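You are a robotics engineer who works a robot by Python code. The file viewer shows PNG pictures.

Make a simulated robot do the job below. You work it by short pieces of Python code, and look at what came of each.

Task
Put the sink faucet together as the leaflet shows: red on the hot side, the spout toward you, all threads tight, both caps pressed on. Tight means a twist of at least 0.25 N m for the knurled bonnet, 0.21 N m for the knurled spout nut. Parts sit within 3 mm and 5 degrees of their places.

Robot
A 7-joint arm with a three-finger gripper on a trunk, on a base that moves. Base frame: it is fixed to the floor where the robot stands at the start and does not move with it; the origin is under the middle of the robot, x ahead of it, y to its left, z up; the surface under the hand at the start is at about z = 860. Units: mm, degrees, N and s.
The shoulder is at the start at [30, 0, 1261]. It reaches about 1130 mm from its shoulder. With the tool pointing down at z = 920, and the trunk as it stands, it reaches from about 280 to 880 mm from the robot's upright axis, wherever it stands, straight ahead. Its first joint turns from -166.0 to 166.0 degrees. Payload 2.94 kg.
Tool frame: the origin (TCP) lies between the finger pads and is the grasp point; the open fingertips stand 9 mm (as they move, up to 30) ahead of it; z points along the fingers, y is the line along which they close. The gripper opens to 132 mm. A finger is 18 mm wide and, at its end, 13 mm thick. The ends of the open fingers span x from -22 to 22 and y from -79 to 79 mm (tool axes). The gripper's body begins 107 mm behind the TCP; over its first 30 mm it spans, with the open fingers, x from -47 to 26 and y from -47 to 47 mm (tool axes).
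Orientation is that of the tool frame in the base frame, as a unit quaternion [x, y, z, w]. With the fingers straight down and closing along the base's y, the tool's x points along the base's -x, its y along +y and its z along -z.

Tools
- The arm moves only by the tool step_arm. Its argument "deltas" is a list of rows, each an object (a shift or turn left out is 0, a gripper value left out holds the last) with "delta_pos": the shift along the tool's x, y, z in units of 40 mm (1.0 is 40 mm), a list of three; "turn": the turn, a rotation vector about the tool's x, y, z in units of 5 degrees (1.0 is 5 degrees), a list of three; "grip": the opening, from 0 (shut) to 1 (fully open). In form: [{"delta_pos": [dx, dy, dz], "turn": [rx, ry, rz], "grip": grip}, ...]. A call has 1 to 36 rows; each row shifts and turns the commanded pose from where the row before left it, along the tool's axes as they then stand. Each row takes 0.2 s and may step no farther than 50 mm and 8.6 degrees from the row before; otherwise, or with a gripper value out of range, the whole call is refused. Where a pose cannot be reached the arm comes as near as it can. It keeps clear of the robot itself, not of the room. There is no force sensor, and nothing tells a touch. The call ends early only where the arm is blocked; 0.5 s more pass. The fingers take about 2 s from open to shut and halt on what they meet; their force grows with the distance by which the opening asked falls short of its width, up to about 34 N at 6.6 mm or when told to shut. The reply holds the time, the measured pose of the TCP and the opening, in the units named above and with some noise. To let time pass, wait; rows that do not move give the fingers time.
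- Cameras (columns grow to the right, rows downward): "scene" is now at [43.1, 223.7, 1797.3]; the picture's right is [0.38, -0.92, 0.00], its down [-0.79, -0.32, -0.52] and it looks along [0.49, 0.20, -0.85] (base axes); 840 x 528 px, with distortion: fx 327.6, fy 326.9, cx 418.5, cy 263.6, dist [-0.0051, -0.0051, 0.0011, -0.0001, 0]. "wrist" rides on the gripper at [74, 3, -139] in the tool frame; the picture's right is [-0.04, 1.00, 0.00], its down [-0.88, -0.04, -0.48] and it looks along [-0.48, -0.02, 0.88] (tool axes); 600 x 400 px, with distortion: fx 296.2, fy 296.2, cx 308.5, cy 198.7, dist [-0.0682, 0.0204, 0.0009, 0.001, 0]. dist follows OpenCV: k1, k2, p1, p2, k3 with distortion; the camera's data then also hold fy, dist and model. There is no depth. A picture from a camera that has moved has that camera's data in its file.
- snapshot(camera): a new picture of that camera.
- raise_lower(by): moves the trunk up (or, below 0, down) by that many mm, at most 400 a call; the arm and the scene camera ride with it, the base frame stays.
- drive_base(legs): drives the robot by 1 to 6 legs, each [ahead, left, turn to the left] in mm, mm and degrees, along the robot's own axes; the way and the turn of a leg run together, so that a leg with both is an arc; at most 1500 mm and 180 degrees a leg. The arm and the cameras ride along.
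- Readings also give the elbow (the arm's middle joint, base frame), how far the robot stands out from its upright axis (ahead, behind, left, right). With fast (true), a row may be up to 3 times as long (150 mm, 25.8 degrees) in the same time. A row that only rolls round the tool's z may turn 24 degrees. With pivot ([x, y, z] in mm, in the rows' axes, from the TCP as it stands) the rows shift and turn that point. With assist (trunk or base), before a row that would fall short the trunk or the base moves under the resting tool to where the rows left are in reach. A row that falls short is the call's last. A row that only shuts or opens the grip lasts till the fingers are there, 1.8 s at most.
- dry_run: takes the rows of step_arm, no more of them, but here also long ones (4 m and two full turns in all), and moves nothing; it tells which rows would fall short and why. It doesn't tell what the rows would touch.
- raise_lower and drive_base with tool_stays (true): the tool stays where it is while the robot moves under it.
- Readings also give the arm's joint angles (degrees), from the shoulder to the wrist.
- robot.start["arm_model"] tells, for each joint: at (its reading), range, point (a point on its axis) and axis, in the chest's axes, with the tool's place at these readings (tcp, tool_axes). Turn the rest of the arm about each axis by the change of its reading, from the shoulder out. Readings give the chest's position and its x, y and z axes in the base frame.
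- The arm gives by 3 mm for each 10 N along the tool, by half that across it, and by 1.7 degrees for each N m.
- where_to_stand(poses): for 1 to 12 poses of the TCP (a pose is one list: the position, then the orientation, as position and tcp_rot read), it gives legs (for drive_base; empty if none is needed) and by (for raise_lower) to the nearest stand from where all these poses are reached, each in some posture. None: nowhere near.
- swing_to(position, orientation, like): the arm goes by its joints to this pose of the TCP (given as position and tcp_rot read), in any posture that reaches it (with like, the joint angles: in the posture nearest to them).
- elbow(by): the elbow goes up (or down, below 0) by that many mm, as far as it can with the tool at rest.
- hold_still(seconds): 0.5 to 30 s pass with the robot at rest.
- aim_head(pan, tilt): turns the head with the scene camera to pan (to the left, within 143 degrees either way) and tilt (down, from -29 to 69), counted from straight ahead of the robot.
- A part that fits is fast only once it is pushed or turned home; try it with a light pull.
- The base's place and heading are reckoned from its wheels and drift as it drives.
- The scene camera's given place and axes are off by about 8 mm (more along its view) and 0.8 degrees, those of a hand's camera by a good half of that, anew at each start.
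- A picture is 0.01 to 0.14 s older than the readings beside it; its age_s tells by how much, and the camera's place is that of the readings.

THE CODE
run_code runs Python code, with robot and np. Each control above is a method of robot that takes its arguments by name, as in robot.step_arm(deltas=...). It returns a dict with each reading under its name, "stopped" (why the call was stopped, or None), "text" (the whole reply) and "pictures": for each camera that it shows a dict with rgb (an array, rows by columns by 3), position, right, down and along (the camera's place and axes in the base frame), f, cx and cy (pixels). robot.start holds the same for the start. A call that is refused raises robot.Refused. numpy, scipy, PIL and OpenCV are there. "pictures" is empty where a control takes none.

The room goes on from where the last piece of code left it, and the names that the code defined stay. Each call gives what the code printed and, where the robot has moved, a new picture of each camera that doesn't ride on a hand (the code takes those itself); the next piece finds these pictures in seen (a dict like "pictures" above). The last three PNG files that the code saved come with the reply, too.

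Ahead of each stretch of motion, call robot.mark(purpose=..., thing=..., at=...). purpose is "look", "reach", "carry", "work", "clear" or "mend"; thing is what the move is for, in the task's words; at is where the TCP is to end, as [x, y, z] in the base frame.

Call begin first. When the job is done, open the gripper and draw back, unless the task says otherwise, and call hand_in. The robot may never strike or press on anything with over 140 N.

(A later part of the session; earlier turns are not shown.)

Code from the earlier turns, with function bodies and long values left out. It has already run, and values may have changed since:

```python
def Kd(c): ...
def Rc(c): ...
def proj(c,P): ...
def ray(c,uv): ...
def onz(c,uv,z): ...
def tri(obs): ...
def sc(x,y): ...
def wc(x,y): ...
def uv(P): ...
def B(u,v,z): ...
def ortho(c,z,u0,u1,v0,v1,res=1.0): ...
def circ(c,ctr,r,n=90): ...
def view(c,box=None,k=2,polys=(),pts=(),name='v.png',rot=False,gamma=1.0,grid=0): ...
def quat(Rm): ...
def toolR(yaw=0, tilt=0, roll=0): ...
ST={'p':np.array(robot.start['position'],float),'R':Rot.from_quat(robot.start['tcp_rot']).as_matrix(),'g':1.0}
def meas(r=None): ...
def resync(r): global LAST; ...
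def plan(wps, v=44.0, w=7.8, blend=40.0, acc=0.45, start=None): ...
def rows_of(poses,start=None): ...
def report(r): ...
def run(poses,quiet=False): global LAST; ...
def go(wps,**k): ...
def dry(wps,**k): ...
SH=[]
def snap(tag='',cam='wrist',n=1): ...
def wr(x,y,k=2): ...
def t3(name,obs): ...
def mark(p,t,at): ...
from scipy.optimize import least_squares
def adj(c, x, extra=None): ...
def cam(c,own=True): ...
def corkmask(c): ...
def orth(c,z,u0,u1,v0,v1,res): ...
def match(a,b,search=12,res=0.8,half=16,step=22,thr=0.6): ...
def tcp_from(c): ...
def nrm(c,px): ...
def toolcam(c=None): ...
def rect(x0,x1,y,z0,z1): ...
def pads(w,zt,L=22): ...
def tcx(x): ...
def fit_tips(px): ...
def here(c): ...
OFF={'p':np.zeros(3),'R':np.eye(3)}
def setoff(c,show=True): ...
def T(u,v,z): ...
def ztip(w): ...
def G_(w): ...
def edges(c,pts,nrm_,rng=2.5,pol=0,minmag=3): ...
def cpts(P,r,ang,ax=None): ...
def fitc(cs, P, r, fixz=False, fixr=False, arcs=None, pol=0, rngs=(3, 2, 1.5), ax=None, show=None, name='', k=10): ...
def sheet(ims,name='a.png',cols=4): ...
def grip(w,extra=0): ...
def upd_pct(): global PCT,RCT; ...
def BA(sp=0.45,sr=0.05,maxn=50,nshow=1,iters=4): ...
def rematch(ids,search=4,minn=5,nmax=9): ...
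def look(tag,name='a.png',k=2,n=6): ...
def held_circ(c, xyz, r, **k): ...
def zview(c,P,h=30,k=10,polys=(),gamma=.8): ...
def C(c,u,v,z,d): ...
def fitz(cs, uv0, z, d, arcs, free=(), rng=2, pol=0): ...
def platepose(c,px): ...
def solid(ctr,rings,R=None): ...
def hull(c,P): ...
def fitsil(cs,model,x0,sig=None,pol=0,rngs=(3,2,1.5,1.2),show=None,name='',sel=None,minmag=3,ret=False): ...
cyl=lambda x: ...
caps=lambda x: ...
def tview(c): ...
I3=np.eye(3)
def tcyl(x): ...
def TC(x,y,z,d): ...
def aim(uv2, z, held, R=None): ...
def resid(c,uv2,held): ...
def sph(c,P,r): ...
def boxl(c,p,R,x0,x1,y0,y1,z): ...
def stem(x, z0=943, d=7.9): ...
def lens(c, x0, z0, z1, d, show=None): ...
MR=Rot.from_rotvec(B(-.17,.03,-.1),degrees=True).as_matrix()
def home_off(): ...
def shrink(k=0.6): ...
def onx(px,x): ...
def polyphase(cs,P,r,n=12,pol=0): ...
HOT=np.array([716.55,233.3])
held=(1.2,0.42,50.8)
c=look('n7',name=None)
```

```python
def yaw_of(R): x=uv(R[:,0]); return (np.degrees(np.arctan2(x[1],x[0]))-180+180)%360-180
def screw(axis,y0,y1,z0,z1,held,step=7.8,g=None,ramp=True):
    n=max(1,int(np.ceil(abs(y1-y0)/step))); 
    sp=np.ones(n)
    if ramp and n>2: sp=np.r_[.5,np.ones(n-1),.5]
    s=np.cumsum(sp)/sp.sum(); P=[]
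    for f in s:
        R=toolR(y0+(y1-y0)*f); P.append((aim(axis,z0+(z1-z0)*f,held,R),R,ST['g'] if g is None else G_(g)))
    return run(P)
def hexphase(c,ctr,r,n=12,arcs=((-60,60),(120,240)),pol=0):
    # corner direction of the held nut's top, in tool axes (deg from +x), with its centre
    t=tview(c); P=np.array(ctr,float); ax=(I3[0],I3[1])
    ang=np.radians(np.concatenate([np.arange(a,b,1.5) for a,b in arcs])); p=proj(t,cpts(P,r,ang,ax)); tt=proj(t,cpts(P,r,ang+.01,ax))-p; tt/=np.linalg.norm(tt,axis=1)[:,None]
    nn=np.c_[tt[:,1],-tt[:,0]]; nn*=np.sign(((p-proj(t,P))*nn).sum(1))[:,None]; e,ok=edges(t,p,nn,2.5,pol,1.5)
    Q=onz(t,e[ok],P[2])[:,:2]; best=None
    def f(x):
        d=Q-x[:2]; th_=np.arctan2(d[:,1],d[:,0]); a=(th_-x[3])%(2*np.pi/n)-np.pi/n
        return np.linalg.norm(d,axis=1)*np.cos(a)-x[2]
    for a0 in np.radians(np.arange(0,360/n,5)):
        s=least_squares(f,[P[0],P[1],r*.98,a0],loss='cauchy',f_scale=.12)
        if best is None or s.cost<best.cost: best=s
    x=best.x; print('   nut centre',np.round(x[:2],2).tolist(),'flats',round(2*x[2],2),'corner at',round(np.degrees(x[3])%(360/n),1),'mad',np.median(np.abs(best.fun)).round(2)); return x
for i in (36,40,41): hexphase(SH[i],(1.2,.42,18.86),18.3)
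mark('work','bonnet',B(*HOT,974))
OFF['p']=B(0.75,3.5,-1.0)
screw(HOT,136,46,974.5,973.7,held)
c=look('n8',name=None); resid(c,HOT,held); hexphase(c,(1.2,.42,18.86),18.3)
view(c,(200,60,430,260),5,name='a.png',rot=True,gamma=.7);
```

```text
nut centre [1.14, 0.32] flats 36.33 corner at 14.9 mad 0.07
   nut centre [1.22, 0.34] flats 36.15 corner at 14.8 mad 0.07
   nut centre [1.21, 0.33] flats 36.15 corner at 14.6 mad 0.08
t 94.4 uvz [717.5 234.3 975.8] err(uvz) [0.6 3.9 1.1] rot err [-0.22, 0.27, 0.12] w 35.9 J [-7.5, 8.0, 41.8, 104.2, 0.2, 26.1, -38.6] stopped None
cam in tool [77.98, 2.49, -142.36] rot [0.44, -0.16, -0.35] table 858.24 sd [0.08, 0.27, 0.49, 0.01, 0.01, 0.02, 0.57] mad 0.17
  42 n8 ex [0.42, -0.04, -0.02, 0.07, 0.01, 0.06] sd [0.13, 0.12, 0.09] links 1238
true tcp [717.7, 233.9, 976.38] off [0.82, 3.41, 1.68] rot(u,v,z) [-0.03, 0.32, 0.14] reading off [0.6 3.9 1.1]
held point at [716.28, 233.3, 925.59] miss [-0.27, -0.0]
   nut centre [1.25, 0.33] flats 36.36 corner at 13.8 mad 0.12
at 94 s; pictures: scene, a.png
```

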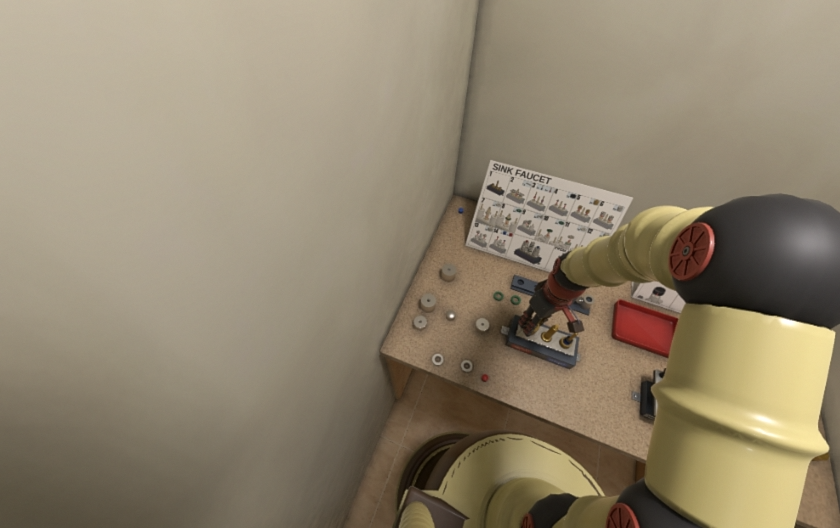

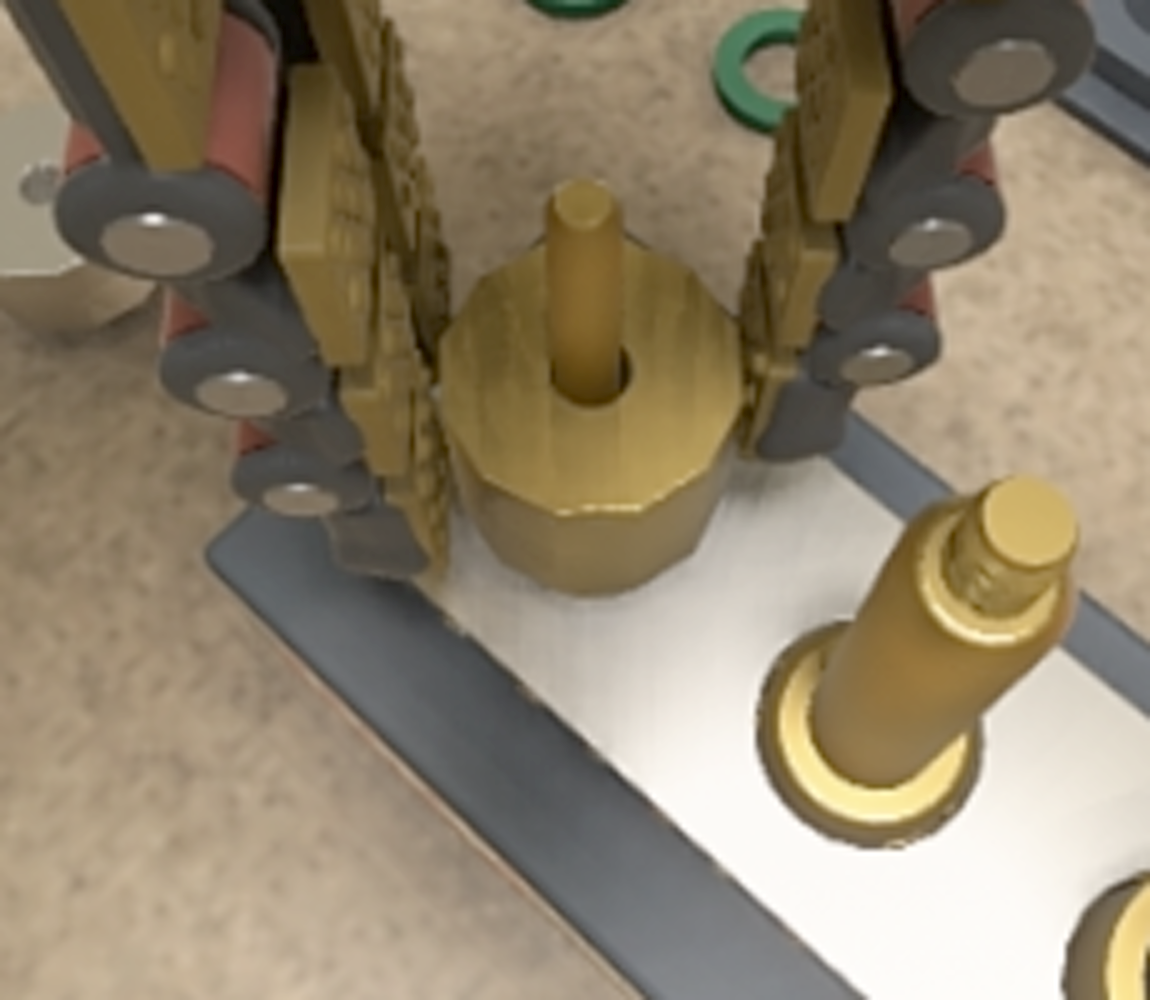

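```python
OFF['p']=B(0.75,3.2,-1.0); OFF['R']=MR.copy()
screw(HOT,46,-44,974.0,973.6,held,g=32)
c=look('n9',name=None); resid(c,HOT,held); hexphase(c,(1.2,.42,18.86),18.3)
view(c,(200,60,430,260),5,name='a.png',rot=True,gamma=.7);
```

```text
t 97.3 uvz [718.8 231.7 976.2] err(uvz) [2.4 2.6 1.6] rot err [-0.08, 0.35, 0.01] w 35.9 J [-7.3, 8.0, 41.9, 104.2, 0.5, 26.0, 50.9] stopped None
cam in tool [78.01, 2.48, -142.38] rot [0.44, -0.16, -0.35] table 858.26 sd [0.08, 0.27, 0.49, 0.01, 0.01, 0.02, 0.57] mad 0.17
  43 n9 ex [-0.38, -0.19, -0.16, 0.01, 0.04, 0.08] sd [0.1, 0.1, 0.08] links 1585
true tcp [717.44, 232.05, 975.9] off [1.05, 2.94, 1.3] rot(u,v,z) [0.09, 0.34, 0.1] reading off [2.4 2.6 1.6]
held point at [716.56, 233.27, 925.11] miss [0.01, -0.03]
   nut centre [1.43, 0.32] flats 36.32 corner at 13.5 mad 0.08
at 97 s; pictures: scene, a.png
```

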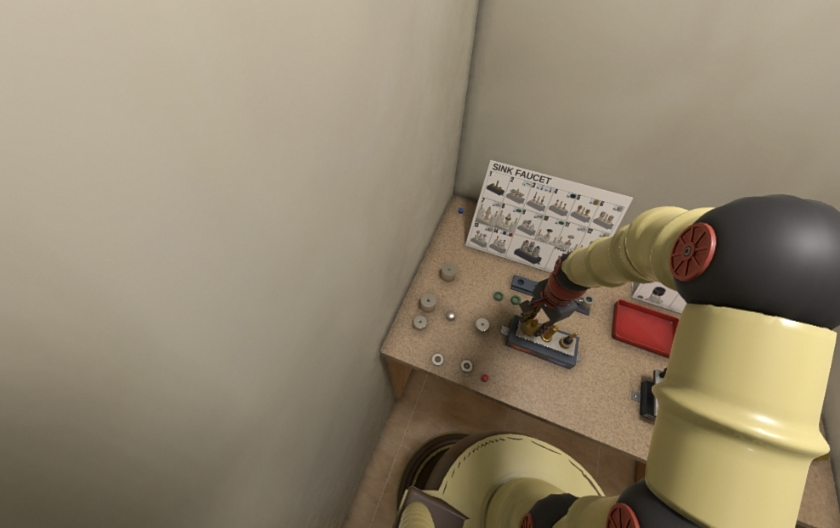

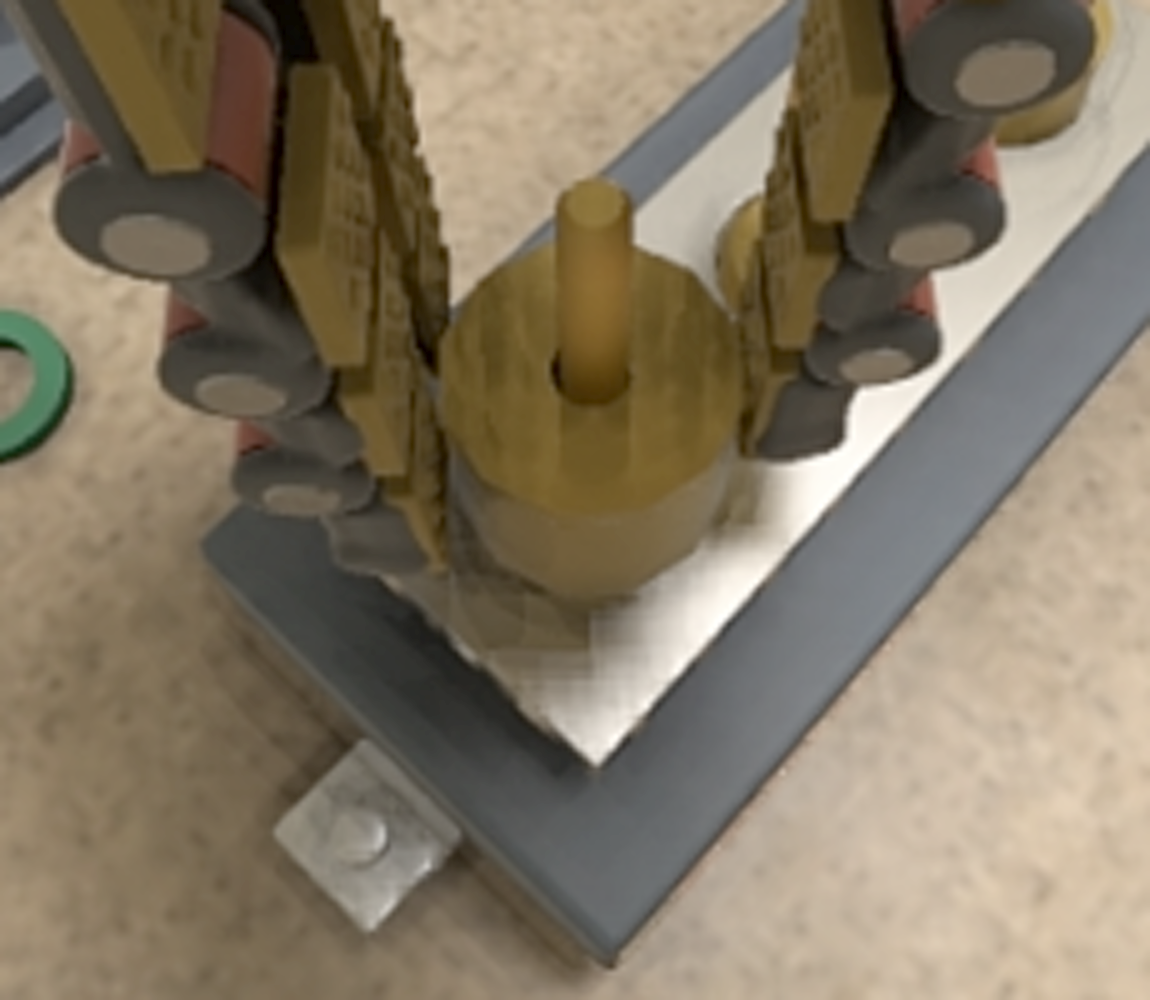

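```python
OFF['p']=B(0.85,3.0,-1.0); OFF['R']=MR.copy(); held=(1.35,.35,50.8)
screw(HOT,-44,-134,973.8,973.4,held)
c=look('n10',name=None); resid(c,HOT,held); hexphase(c,(1.2,.42,18.86),18.3)
view(c,(200,60,430,260),5,name='a.png',rot=True,gamma=.7);
```

```text
t 100.1 uvz [714.8 232.  976.2] err(uvz) [0.2 2.3 1.8] rot err [-0.05, 0.25, 0.05] w 35.9 J [-7.4, 7.6, 42.2, 104.6, 0.4, 25.7, 141.0] stopped None
cam in tool [78.02, 2.49, -142.38] rot [0.44, -0.16, -0.35] table 858.3 sd [0.08, 0.27, 0.49, 0.01, 0.01, 0.02, 0.57] mad 0.18
  44 n10 ex [0.33, 0.13, -0.03, -0.01, 0.07, 0.02] sd [0.13, 0.12, 0.08] links 1430
true tcp [715.45, 232.31, 975.53] off [0.91, 2.58, 1.13] rot(u,v,z) [0.1, 0.23, 0.11] reading off [0.2 2.3 1.8]
held point at [716.44, 233.13, 924.73] miss [-0.11, -0.17]
   nut centre [1.44, 0.41] flats 36.4 corner at 14.4 mad 0.11
at 100 s; pictures: scene, a.png
```

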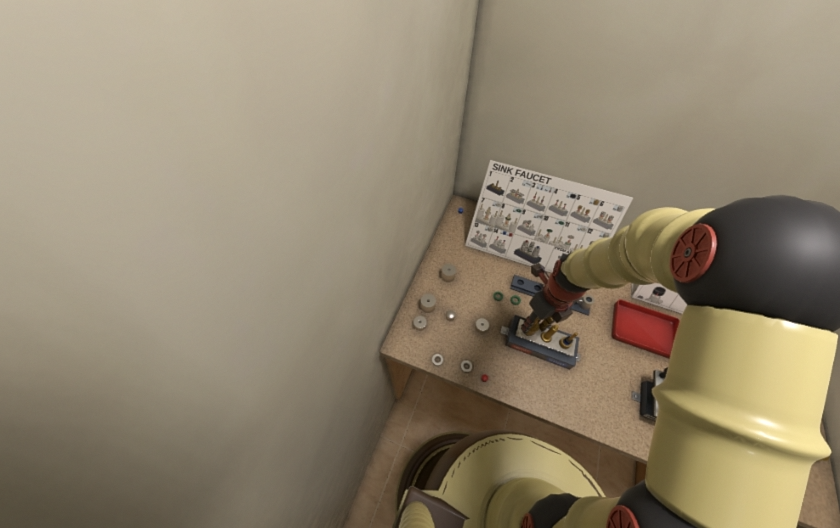

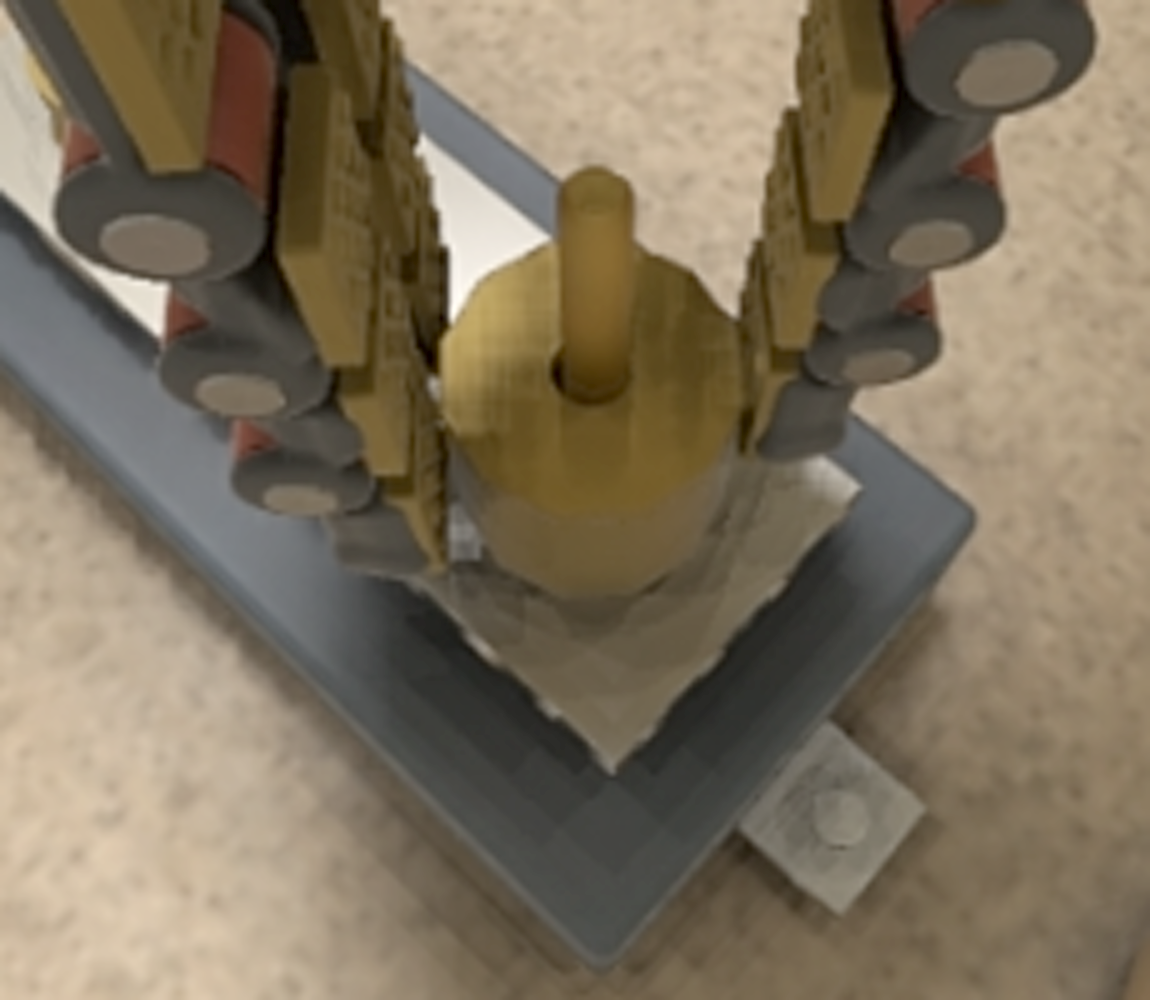

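```python
def rolls(p,y0,y1,g,step=18):
    n=max(1,int(np.ceil(abs(y1-y0)/step))); sp=np.r_[.5,np.ones(n-1),.5] if n>1 else np.ones(1); s=np.cumsum(sp)/sp.sum()
    return [(p,toolR(y0+(y1-y0)*f),G_(g)) for f in s]
def clean(rows):
    for r_ in rows:
        r_['delta_pos']=[0. if abs(x)<1e-7 else x for x in r_['delta_pos']]; r_['turn']=[0. if abs(x)<1e-7 else x for x in r_['turn']]
    return rows
_ro=rows_of
def rows_of(poses,start=None): return clean(_ro(poses,start))
def ratchet(axis,z,ynow,yhi,ylo,wopen,wgrip,step=15):
    p=aim(axis,z,(0,0,25),toolR(0))
    P=[(ST['p'],ST['R'],G_(wopen))]
    if np.linalg.norm(p-ST['p'])>0.05: P+=[(p,ST['R'],G_(wopen))]
    else: p=ST['p']
    P+=rolls(p,ynow,yhi,wopen,22)+[(p,toolR(yhi),G_(wgrip))]+rolls(p,yhi,ylo,wgrip,step)
    return run(P)
def nutcheck(tag,axis,ztop,r=18.3,n=12):
    c=look(tag,name=None); p,R=here(c); q=R.T@(B(*axis,ztop)-p)
    x=hexphase(c,q,r,n); yw=yaw_of(R)
    print('   axis in tool',np.round(q,2).tolist(),'yaw',round(yw,2),'corner dir (bench)',round((180+yw-np.degrees(x[3]))%(360/n),1))
    view(c,(200,60,430,260),5,name='a.png',rot=True,gamma=.7); return c
OFF['p']=B(0.7,2.8,-0.6); OFF['R']=MR.copy()
ratchet(HOT,974.6,-134,-44,-134,45,32)
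c=nutcheck('n11',HOT,956.2)
```

```text
t 105.2 uvz [716.6 231.7 975.1] err(uvz) [ 0.7  1.2 -0.1] rot err [-0.47, 0.21, -0.2] w 36.1 J [-7.6, 7.7, 42.2, 104.4, -0.2, 25.8, 142.1] stopped None
cam in tool [78.01, 2.46, -142.4] rot [0.44, -0.16, -0.35] table 858.34 sd [0.08, 0.27, 0.49, 0.01, 0.01, 0.02, 0.57] mad 0.18
  45 n11 ex [-0.28, 0.09, -0.77, 0.05, -0.01, 0.07] sd [0.13, 0.12, 0.08] links 1561
true tcp [716.25, 232.97, 974.63] off [0.38, 2.4, -0.57] rot(u,v,z) [-0.2, 0.37, -0.12] reading off [ 0.7  1.2 -0.1]
   nut centre [0.43, 0.27] flats 36.22 corner at 15.0 mad 0.08
   axis in tool [0.58, 0.03, 18.43] yaw -134.12 corner dir (bench) 0.9
at 105 s; pictures: scene, a.png
```

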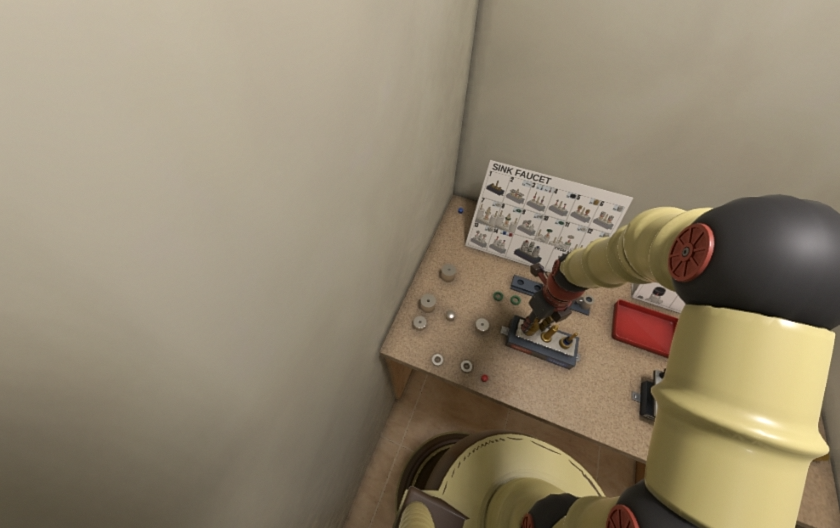

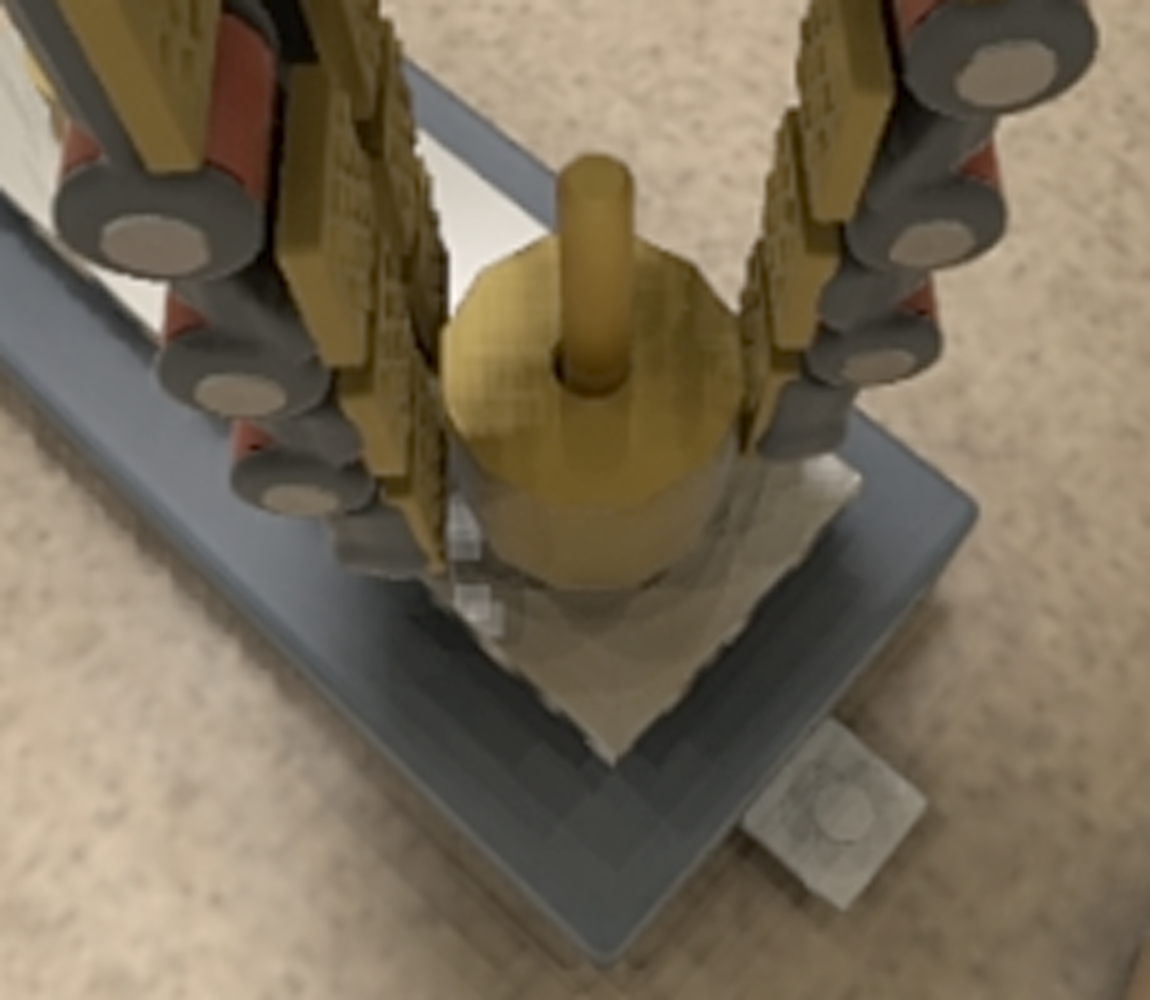

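```python
def ratchet(axis,z,ynow,yhi,ylo,wopen,wgrip,step=15):
    p=ST['p'] if z is None else aim(axis,z,(0,0,25),toolR(0))
    P=[(ST['p'],ST['R'],G_(wopen))]
    if z is not None: P+=[(p,ST['R'],G_(wopen))]
    P+=rolls(p,ynow,yhi,wopen,22)+[(p,toolR(yhi),G_(wgrip))]+rolls(p,yhi,ylo,wgrip,step)
    return run(P)
ratchet(HOT,None,-134,-44,-134,45,32)
c=nutcheck('n12',HOT,955.8)
```

```text
t 109.8 uvz [716.2 231.5 974.6] err(uvz) [ 0.3  0.9 -0.6] rot err [-0.3, 0.2, -0.36] w 35.9 J [-7.7, 7.6, 42.4, 104.4, -0.3, 25.7, 142.4] stopped None
cam in tool [78.01, 2.44, -142.41] rot [0.44, -0.16, -0.35] table 858.38 sd [0.08, 0.27, 0.49, 0.01, 0.01, 0.02, 0.57] mad 0.18
  46 n12 ex [-0.2, 0.05, -0.77, 0.02, -0.03, 0.01] sd [0.12, 0.12, 0.08] links 1866
true tcp [715.89, 232.64, 974.16] off [0.03, 2.07, -1.04] rot(u,v,z) [-0.16, 0.28, -0.34] reading off [ 0.3  0.9 -0.6]
   nut centre [0.84, 0.26] flats 36.28 corner at 15.7 mad 0.09
   axis in tool [1.03, 0.04, 18.35] yaw -134.34 corner dir (bench) 29.9
at 110 s; pictures: scene, a.png
```

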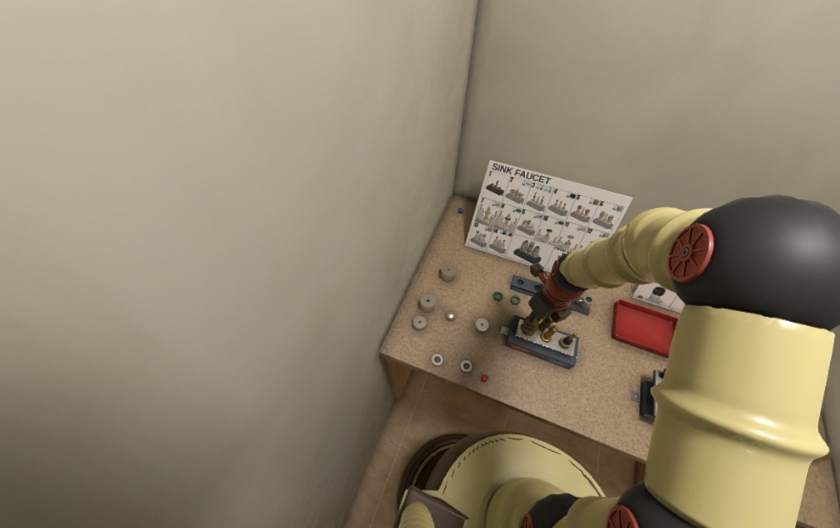

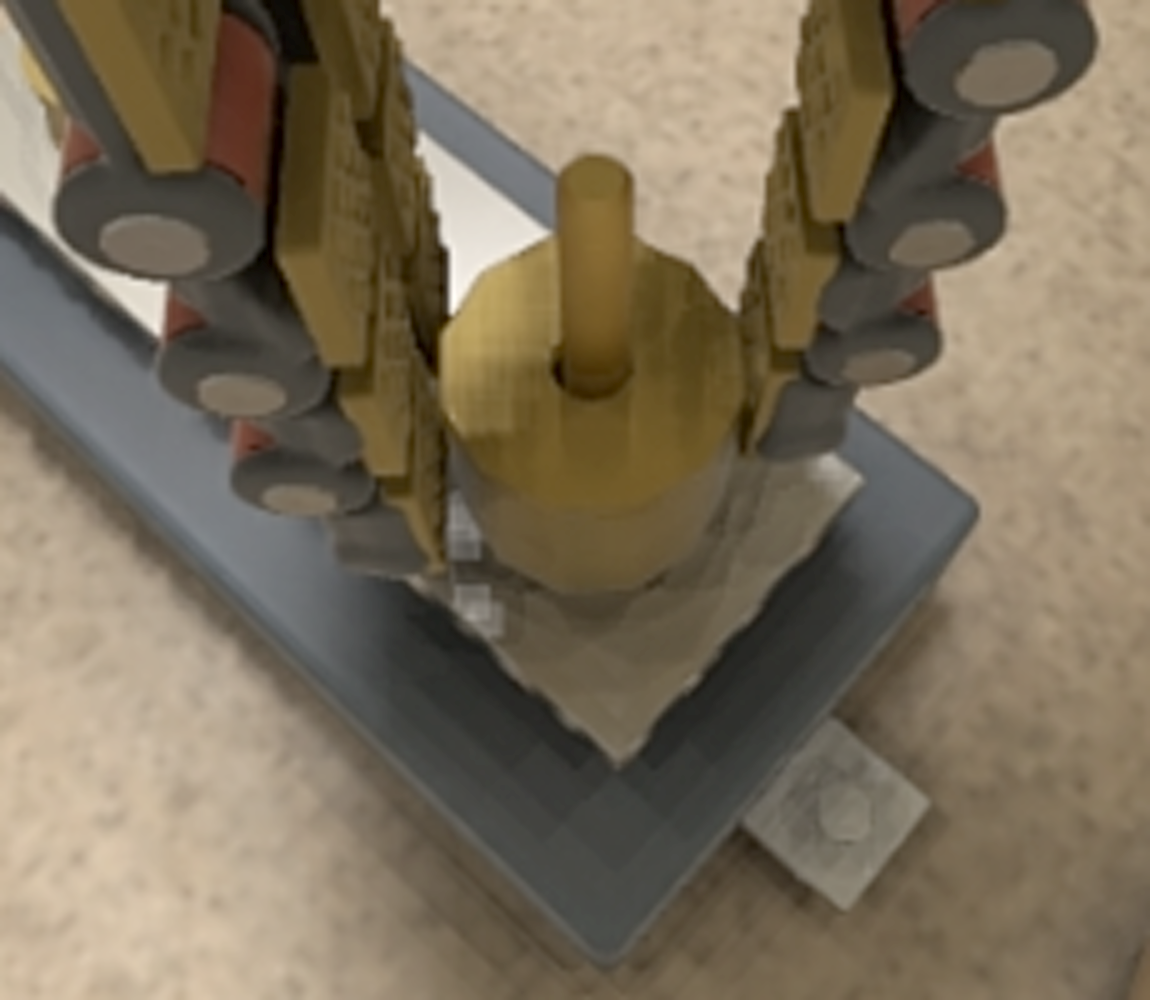

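```python
ratchet(HOT,None,-134,-44,-134,45,32)
c=nutcheck('n13',HOT,955.35)
```

```text
t 114.8 uvz [716.7 231.9 974.6] err(uvz) [ 0.8  1.3 -0.6] rot err [-0.3, 0.2, -0.2] w 35.9 J [-7.7, 7.6, 42.4, 104.3, -0.1, 25.7, 142.0] stopped None
cam in tool [78.01, 2.41, -142.42] rot [0.44, -0.16, -0.35] table 858.42 sd [0.08, 0.27, 0.49, 0.01, 0.01, 0.02, 0.57] mad 0.18
  47 n13 ex [-0.15, 0.02, -0.79, 0.04, -0.01, 0.02] sd [0.12, 0.11, 0.08] links 2050
true tcp [716.38, 233.0, 974.14] off [0.52, 2.43, -1.06] rot(u,v,z) [-0.1, 0.3, -0.13] reading off [ 0.8  1.3 -0.6]
   nut centre [0.19, 0.23] flats 36.28 corner at 15.2 mad 0.08
   axis in tool [0.42, -0.04, 18.79] yaw -134.13 corner dir (bench) 0.6
at 115 s; pictures: scene, a.png
```

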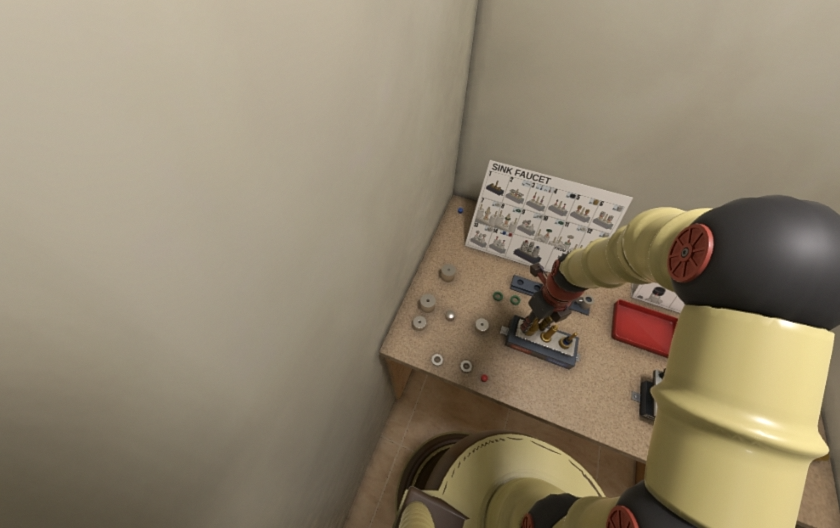

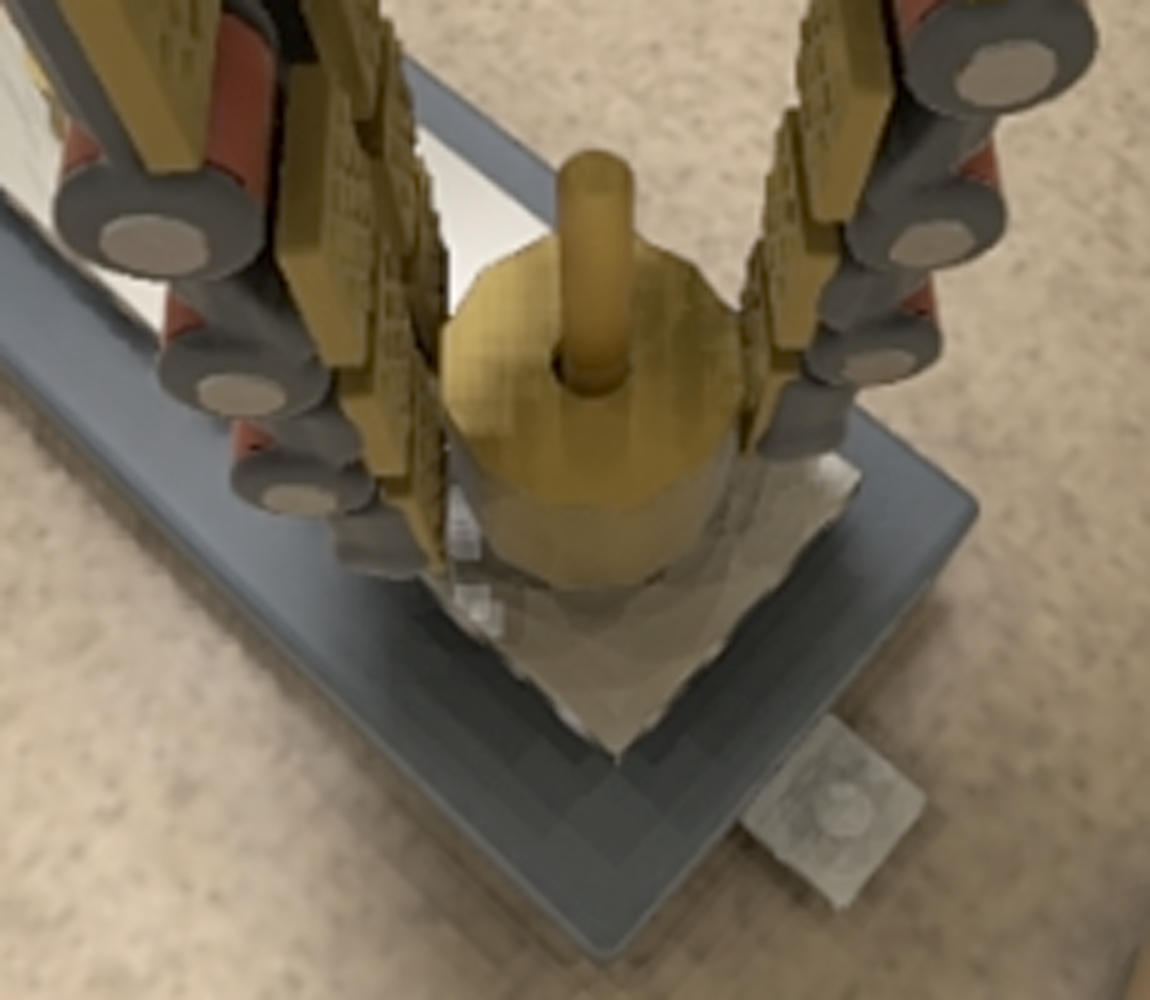

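```python
ratchet(HOT,None,-134,-44,-134,45,32)
c=nutcheck('n14',HOT,954.95)
```

```text
t 119.8 uvz [716.8 232.9 972.5] err(uvz) [ 0.9  2.3 -2.7] rot err [-0.32, 0.03, -0.45] w 35.9 J [-7.7, 7.7, 42.5, 104.2, -0.3, 25.7, 142.5] stopped None
cam in tool [78.0, 2.42, -142.42] rot [0.44, -0.16, -0.35] table 858.39 sd [0.08, 0.27, 0.49, 0.01, 0.01, 0.02, 0.57] mad 0.18
  48 n14 ex [-0.14, -0.28, 1.03, 0.04, 0.05, 0.03] sd [0.11, 0.11, 0.08] links 2326
true tcp [716.39, 233.03, 973.64] off [0.52, 2.46, -1.56] rot(u,v,z) [-0.14, 0.27, -0.43] reading off [ 0.9  2.3 -2.7]
   nut centre [0.15, 0.23] flats 36.28 corner at 16.2 mad 0.1
   axis in tool [0.4, -0.04, 18.69] yaw -134.43 corner dir (bench) 29.3
at 120 s; pictures: scene, a.png
```

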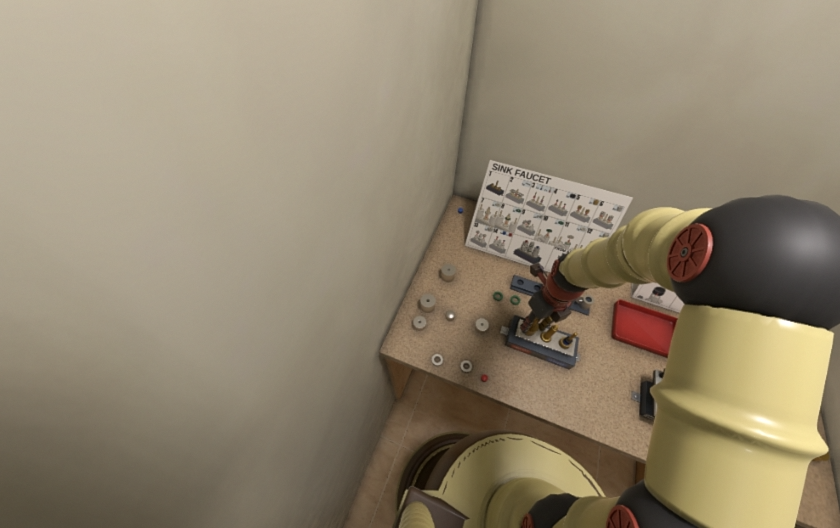

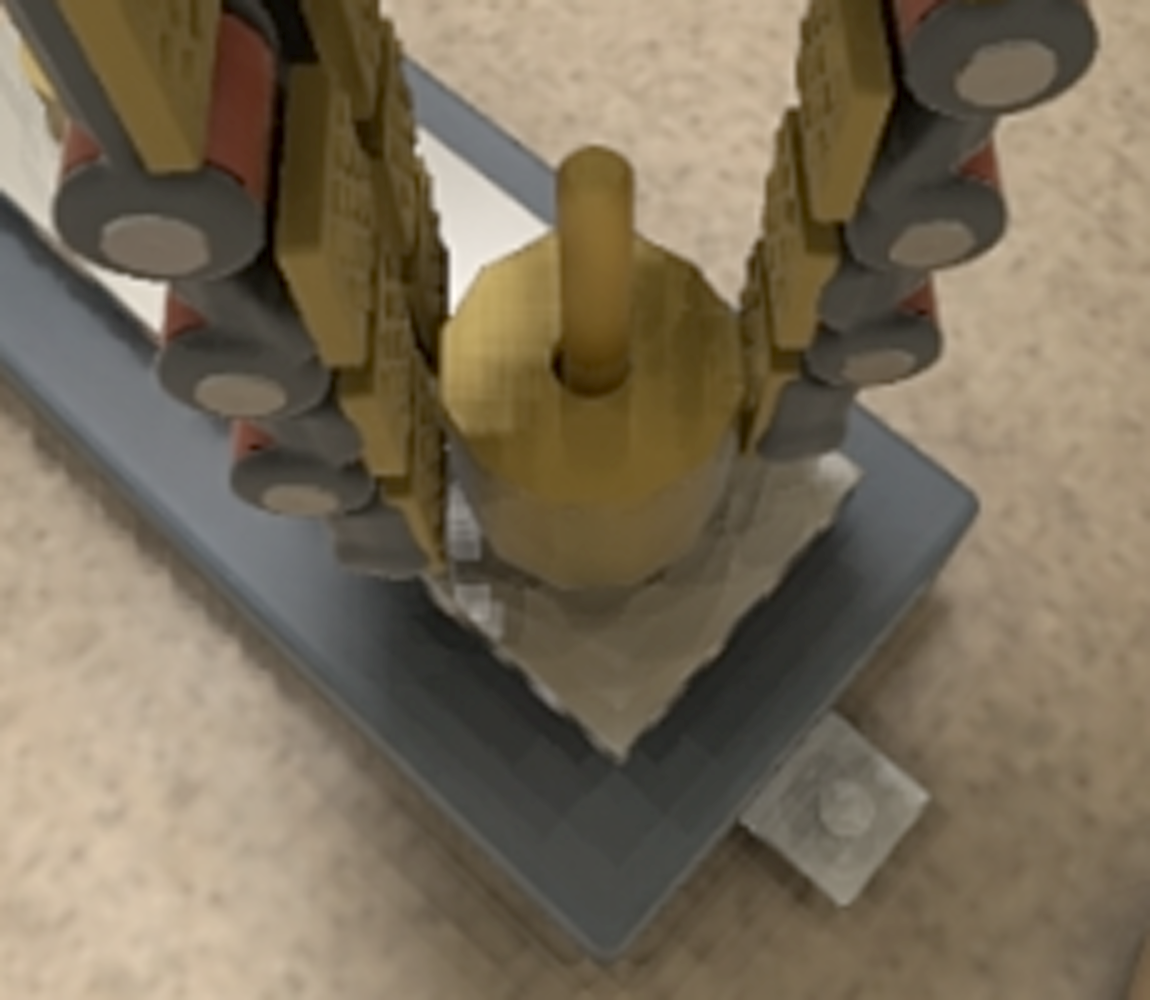

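```python
def nutcheck(tag,axis,ztop,r=18.3,n=12):
    c=look(tag,name=None); p,R=here(c); q=R.T@(B(*axis,ztop)-p)
    x=hexphase(c,q,r,n); yw=yaw_of(R); lag=(yw-yaw_of(c['cmd'][1])+180)%360-180
    print('   axis in tool',np.round(q,2).tolist(),'yaw',round(yw,2),'lag',round(lag,2),'corner dir (bench)',round((180+yw-np.degrees(x[3]))%(360/n),1))
    view(c,(200,60,430,260),5,name='a.png',rot=True,gamma=.7); return c,lag,np.degrees(x[3])%(360/n)
zt_=954.95
for k in range(3):
    ratchet(HOT,None,-134,-44,-134,45,32); zt_-=0.4
    c,lag,ph=nutcheck('n15',HOT,zt_)
    if lag>0.2 or abs(ph-15.3)>2.5: break
print('strokes',k+1)
```

```text
t 125.1 uvz [716.6 232.7 972.8] err(uvz) [ 0.7  2.1 -2.4] rot err [-0.25, -0.05, -0.36] w 36.5 J [-7.8, 7.7, 42.4, 104.4, -0.3, 25.5, 142.5] stopped None
cam in tool [77.99, 2.41, -142.42] rot [0.44, -0.16, -0.36] table 858.37 sd [0.08, 0.27, 0.49, 0.01, 0.01, 0.02, 0.57] mad 0.18
  49 n15 ex [0.07, -0.05, 0.67, 0.04, 0.09, 0.14] sd [0.11, 0.11, 0.08] links 2533
true tcp [716.14, 232.82, 973.81] off [0.28, 2.25, -1.39] rot(u,v,z) [-0.15, 0.14, -0.23] reading off [ 0.7  2.1 -2.4]
   nut centre [0.49, 0.22] flats 36.37 corner at 16.8 mad 0.11
   axis in tool [0.7, -0.04, 19.26] yaw -134.23 lag -0.23 corner dir (bench) 29.0
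t 129.9 uvz [716.6 232.8 972.5] err(uvz) [ 0.8  2.2 -2.7] rot err [-0.07, 0.09, -0.04] w 36.5 J [-7.6, 7.7, 42.3, 104.6, 0.1, 25.4, 141.6] stopped None
cam in tool [77.98, 2.41, -142.42] rot [0.44, -0.16, -0.36] table 858.36 sd [0.08, 0.27, 0.49, 0.01, 0.01, 0.02, 0.57] mad 0.18
  50 n15 ex [0.21, 0.04, 0.56, -0.02, 0.07, -0.0] sd [0.11, 0.11, 0.08] links 2620
true tcp [716.22, 232.84, 973.49] off [0.35, 2.26, -1.71] rot(u,v,z) [-0.01, 0.18, -0.02] reading off [ 0.8  2.2 -2.7]
   nut centre [0.41, 0.2] flats 36.37 corner at 16.5 mad 0.09
   axis in tool [0.61, -0.04, 19.34] yaw -134.02 lag -0.02 corner dir (bench) 29.4
t 135.3 uvz [717.3 234.2 974.6] err(uvz) [ 1.4  3.7 -0.6] rot err [-0.14, 0.18, -0.36] w 36.5 J [-7.6, 7.8, 42.1, 104.5, 0.1, 25.6, 141.9] stopped None
cam in tool [77.96, 2.42, -142.39] rot [0.44, -0.16, -0.35] table 858.34 sd [0.07, 0.27, 0.49, 0.01, 0.01, 0.02, 0.57] mad 0.18
  51 n15 ex [-0.05, -0.84, -0.58, -0.05, -0.01, 0.01] sd [0.11, 0.1, 0.07] links 2822
true tcp [716.44, 233.07, 974.28] off [0.57, 2.5, -0.92] rot(u,v,z) [-0.08, 0.21, -0.28] reading off [ 1.4  3.7 -0.6]
   nut centre [0.13, 0.17] flats 36.37 corner at 14.6 mad 0.13
   axis in tool [0.32, -0.05, 20.53] yaw -134.28 lag -0.28 corner dir (bench) 1.1
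strokes 3
at 135 s; pictures: scene, a.png
```

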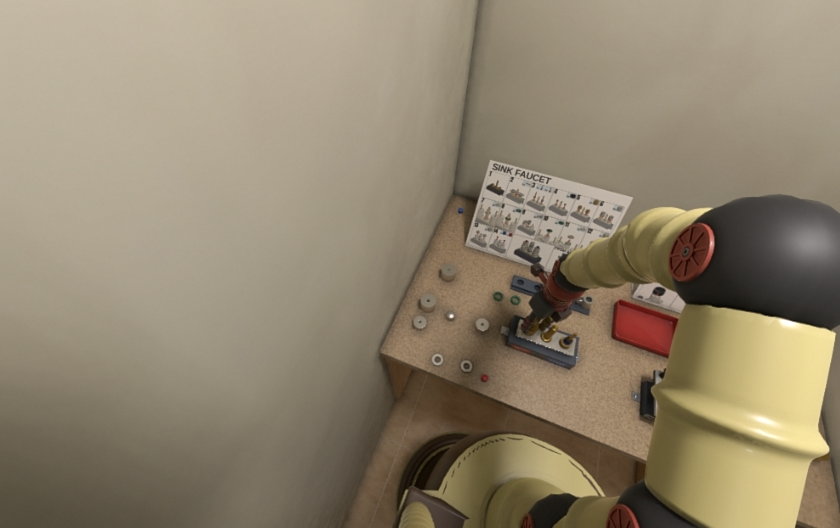

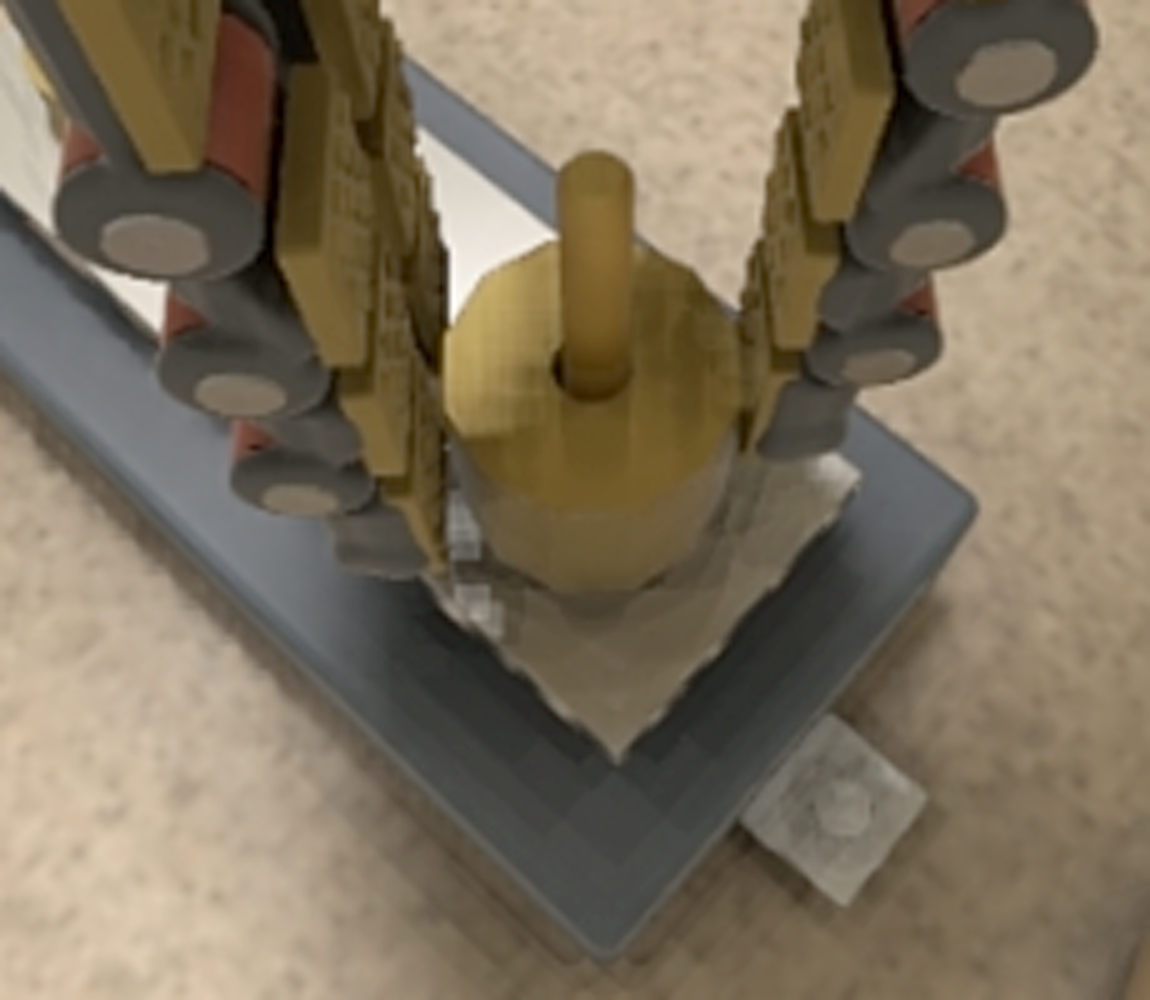

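```python
for k in range(2):
    ratchet(HOT,None,-134,-44,-134,45,32); zt_-=0.4
    c,lag,ph=nutcheck('n16',HOT,zt_)
    if lag>0.15 or abs(ph-15.3)>2.5: break
print('strokes',k+1,zt_)
```

```text
t 140.3 uvz [717.5 234.4 974.6] err(uvz) [ 1.7  3.9 -0.6] rot err [-0.07, 0.09, -0.36] w 36.5 J [-7.6, 7.8, 42.0, 104.5, 0.1, 25.5, 141.9] stopped None
cam in tool [77.93, 2.43, -142.37] rot [0.44, -0.16, -0.35] table 858.32 sd [0.07, 0.27, 0.49, 0.01, 0.01, 0.02, 0.57] mad 0.18
  52 n16 ex [0.1, -0.78, -0.58, -0.06, 0.03, -0.03] sd [0.1, 0.1, 0.07] links 2843
true tcp [716.71, 233.33, 974.33] off [0.85, 2.76, -0.87] rot(u,v,z) [-0.05, 0.18, -0.37] reading off [ 1.7  3.9 -0.6]
   nut centre [-0.27, 0.23] flats 36.37 corner at 15.7 mad 0.11
   axis in tool [-0.08, -0.06, 20.99] yaw -134.37 lag -0.37 corner dir (bench) 30.0
t 145.2 uvz [717.4 234.5 974.3] err(uvz) [ 1.6  3.9 -0.9] rot err [-0.32, 0.03, -0.04] w 36.5 J [-7.8, 7.8, 42.0, 104.6, -0.4, 25.5, 142.3] stopped None
cam in tool [77.9, 2.44, -142.34] rot [0.44, -0.16, -0.36] table 858.3 sd [0.07, 0.27, 0.49, 0.01, 0.01, 0.02, 0.57] mad 0.18
  53 n16 ex [-0.3, -0.51, -0.37, 0.03, 0.0, 0.12] sd [0.1, 0.1, 0.07] links 3121
true tcp [716.65, 233.41, 974.01] off [0.79, 2.84, -1.19] rot(u,v,z) [-0.22, 0.19, 0.04] reading off [ 1.6  3.9 -0.9]
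   nut centre [-0.31, 0.21] flats 36.38 corner at 14.8 mad 0.11
   axis in tool [-0.04, -0.0, 21.06] yaw -133.96 lag 0.04 corner dir (bench) 1.3
strokes 2 952.9500000000002
at 145 s; pictures: scene, a.png
```

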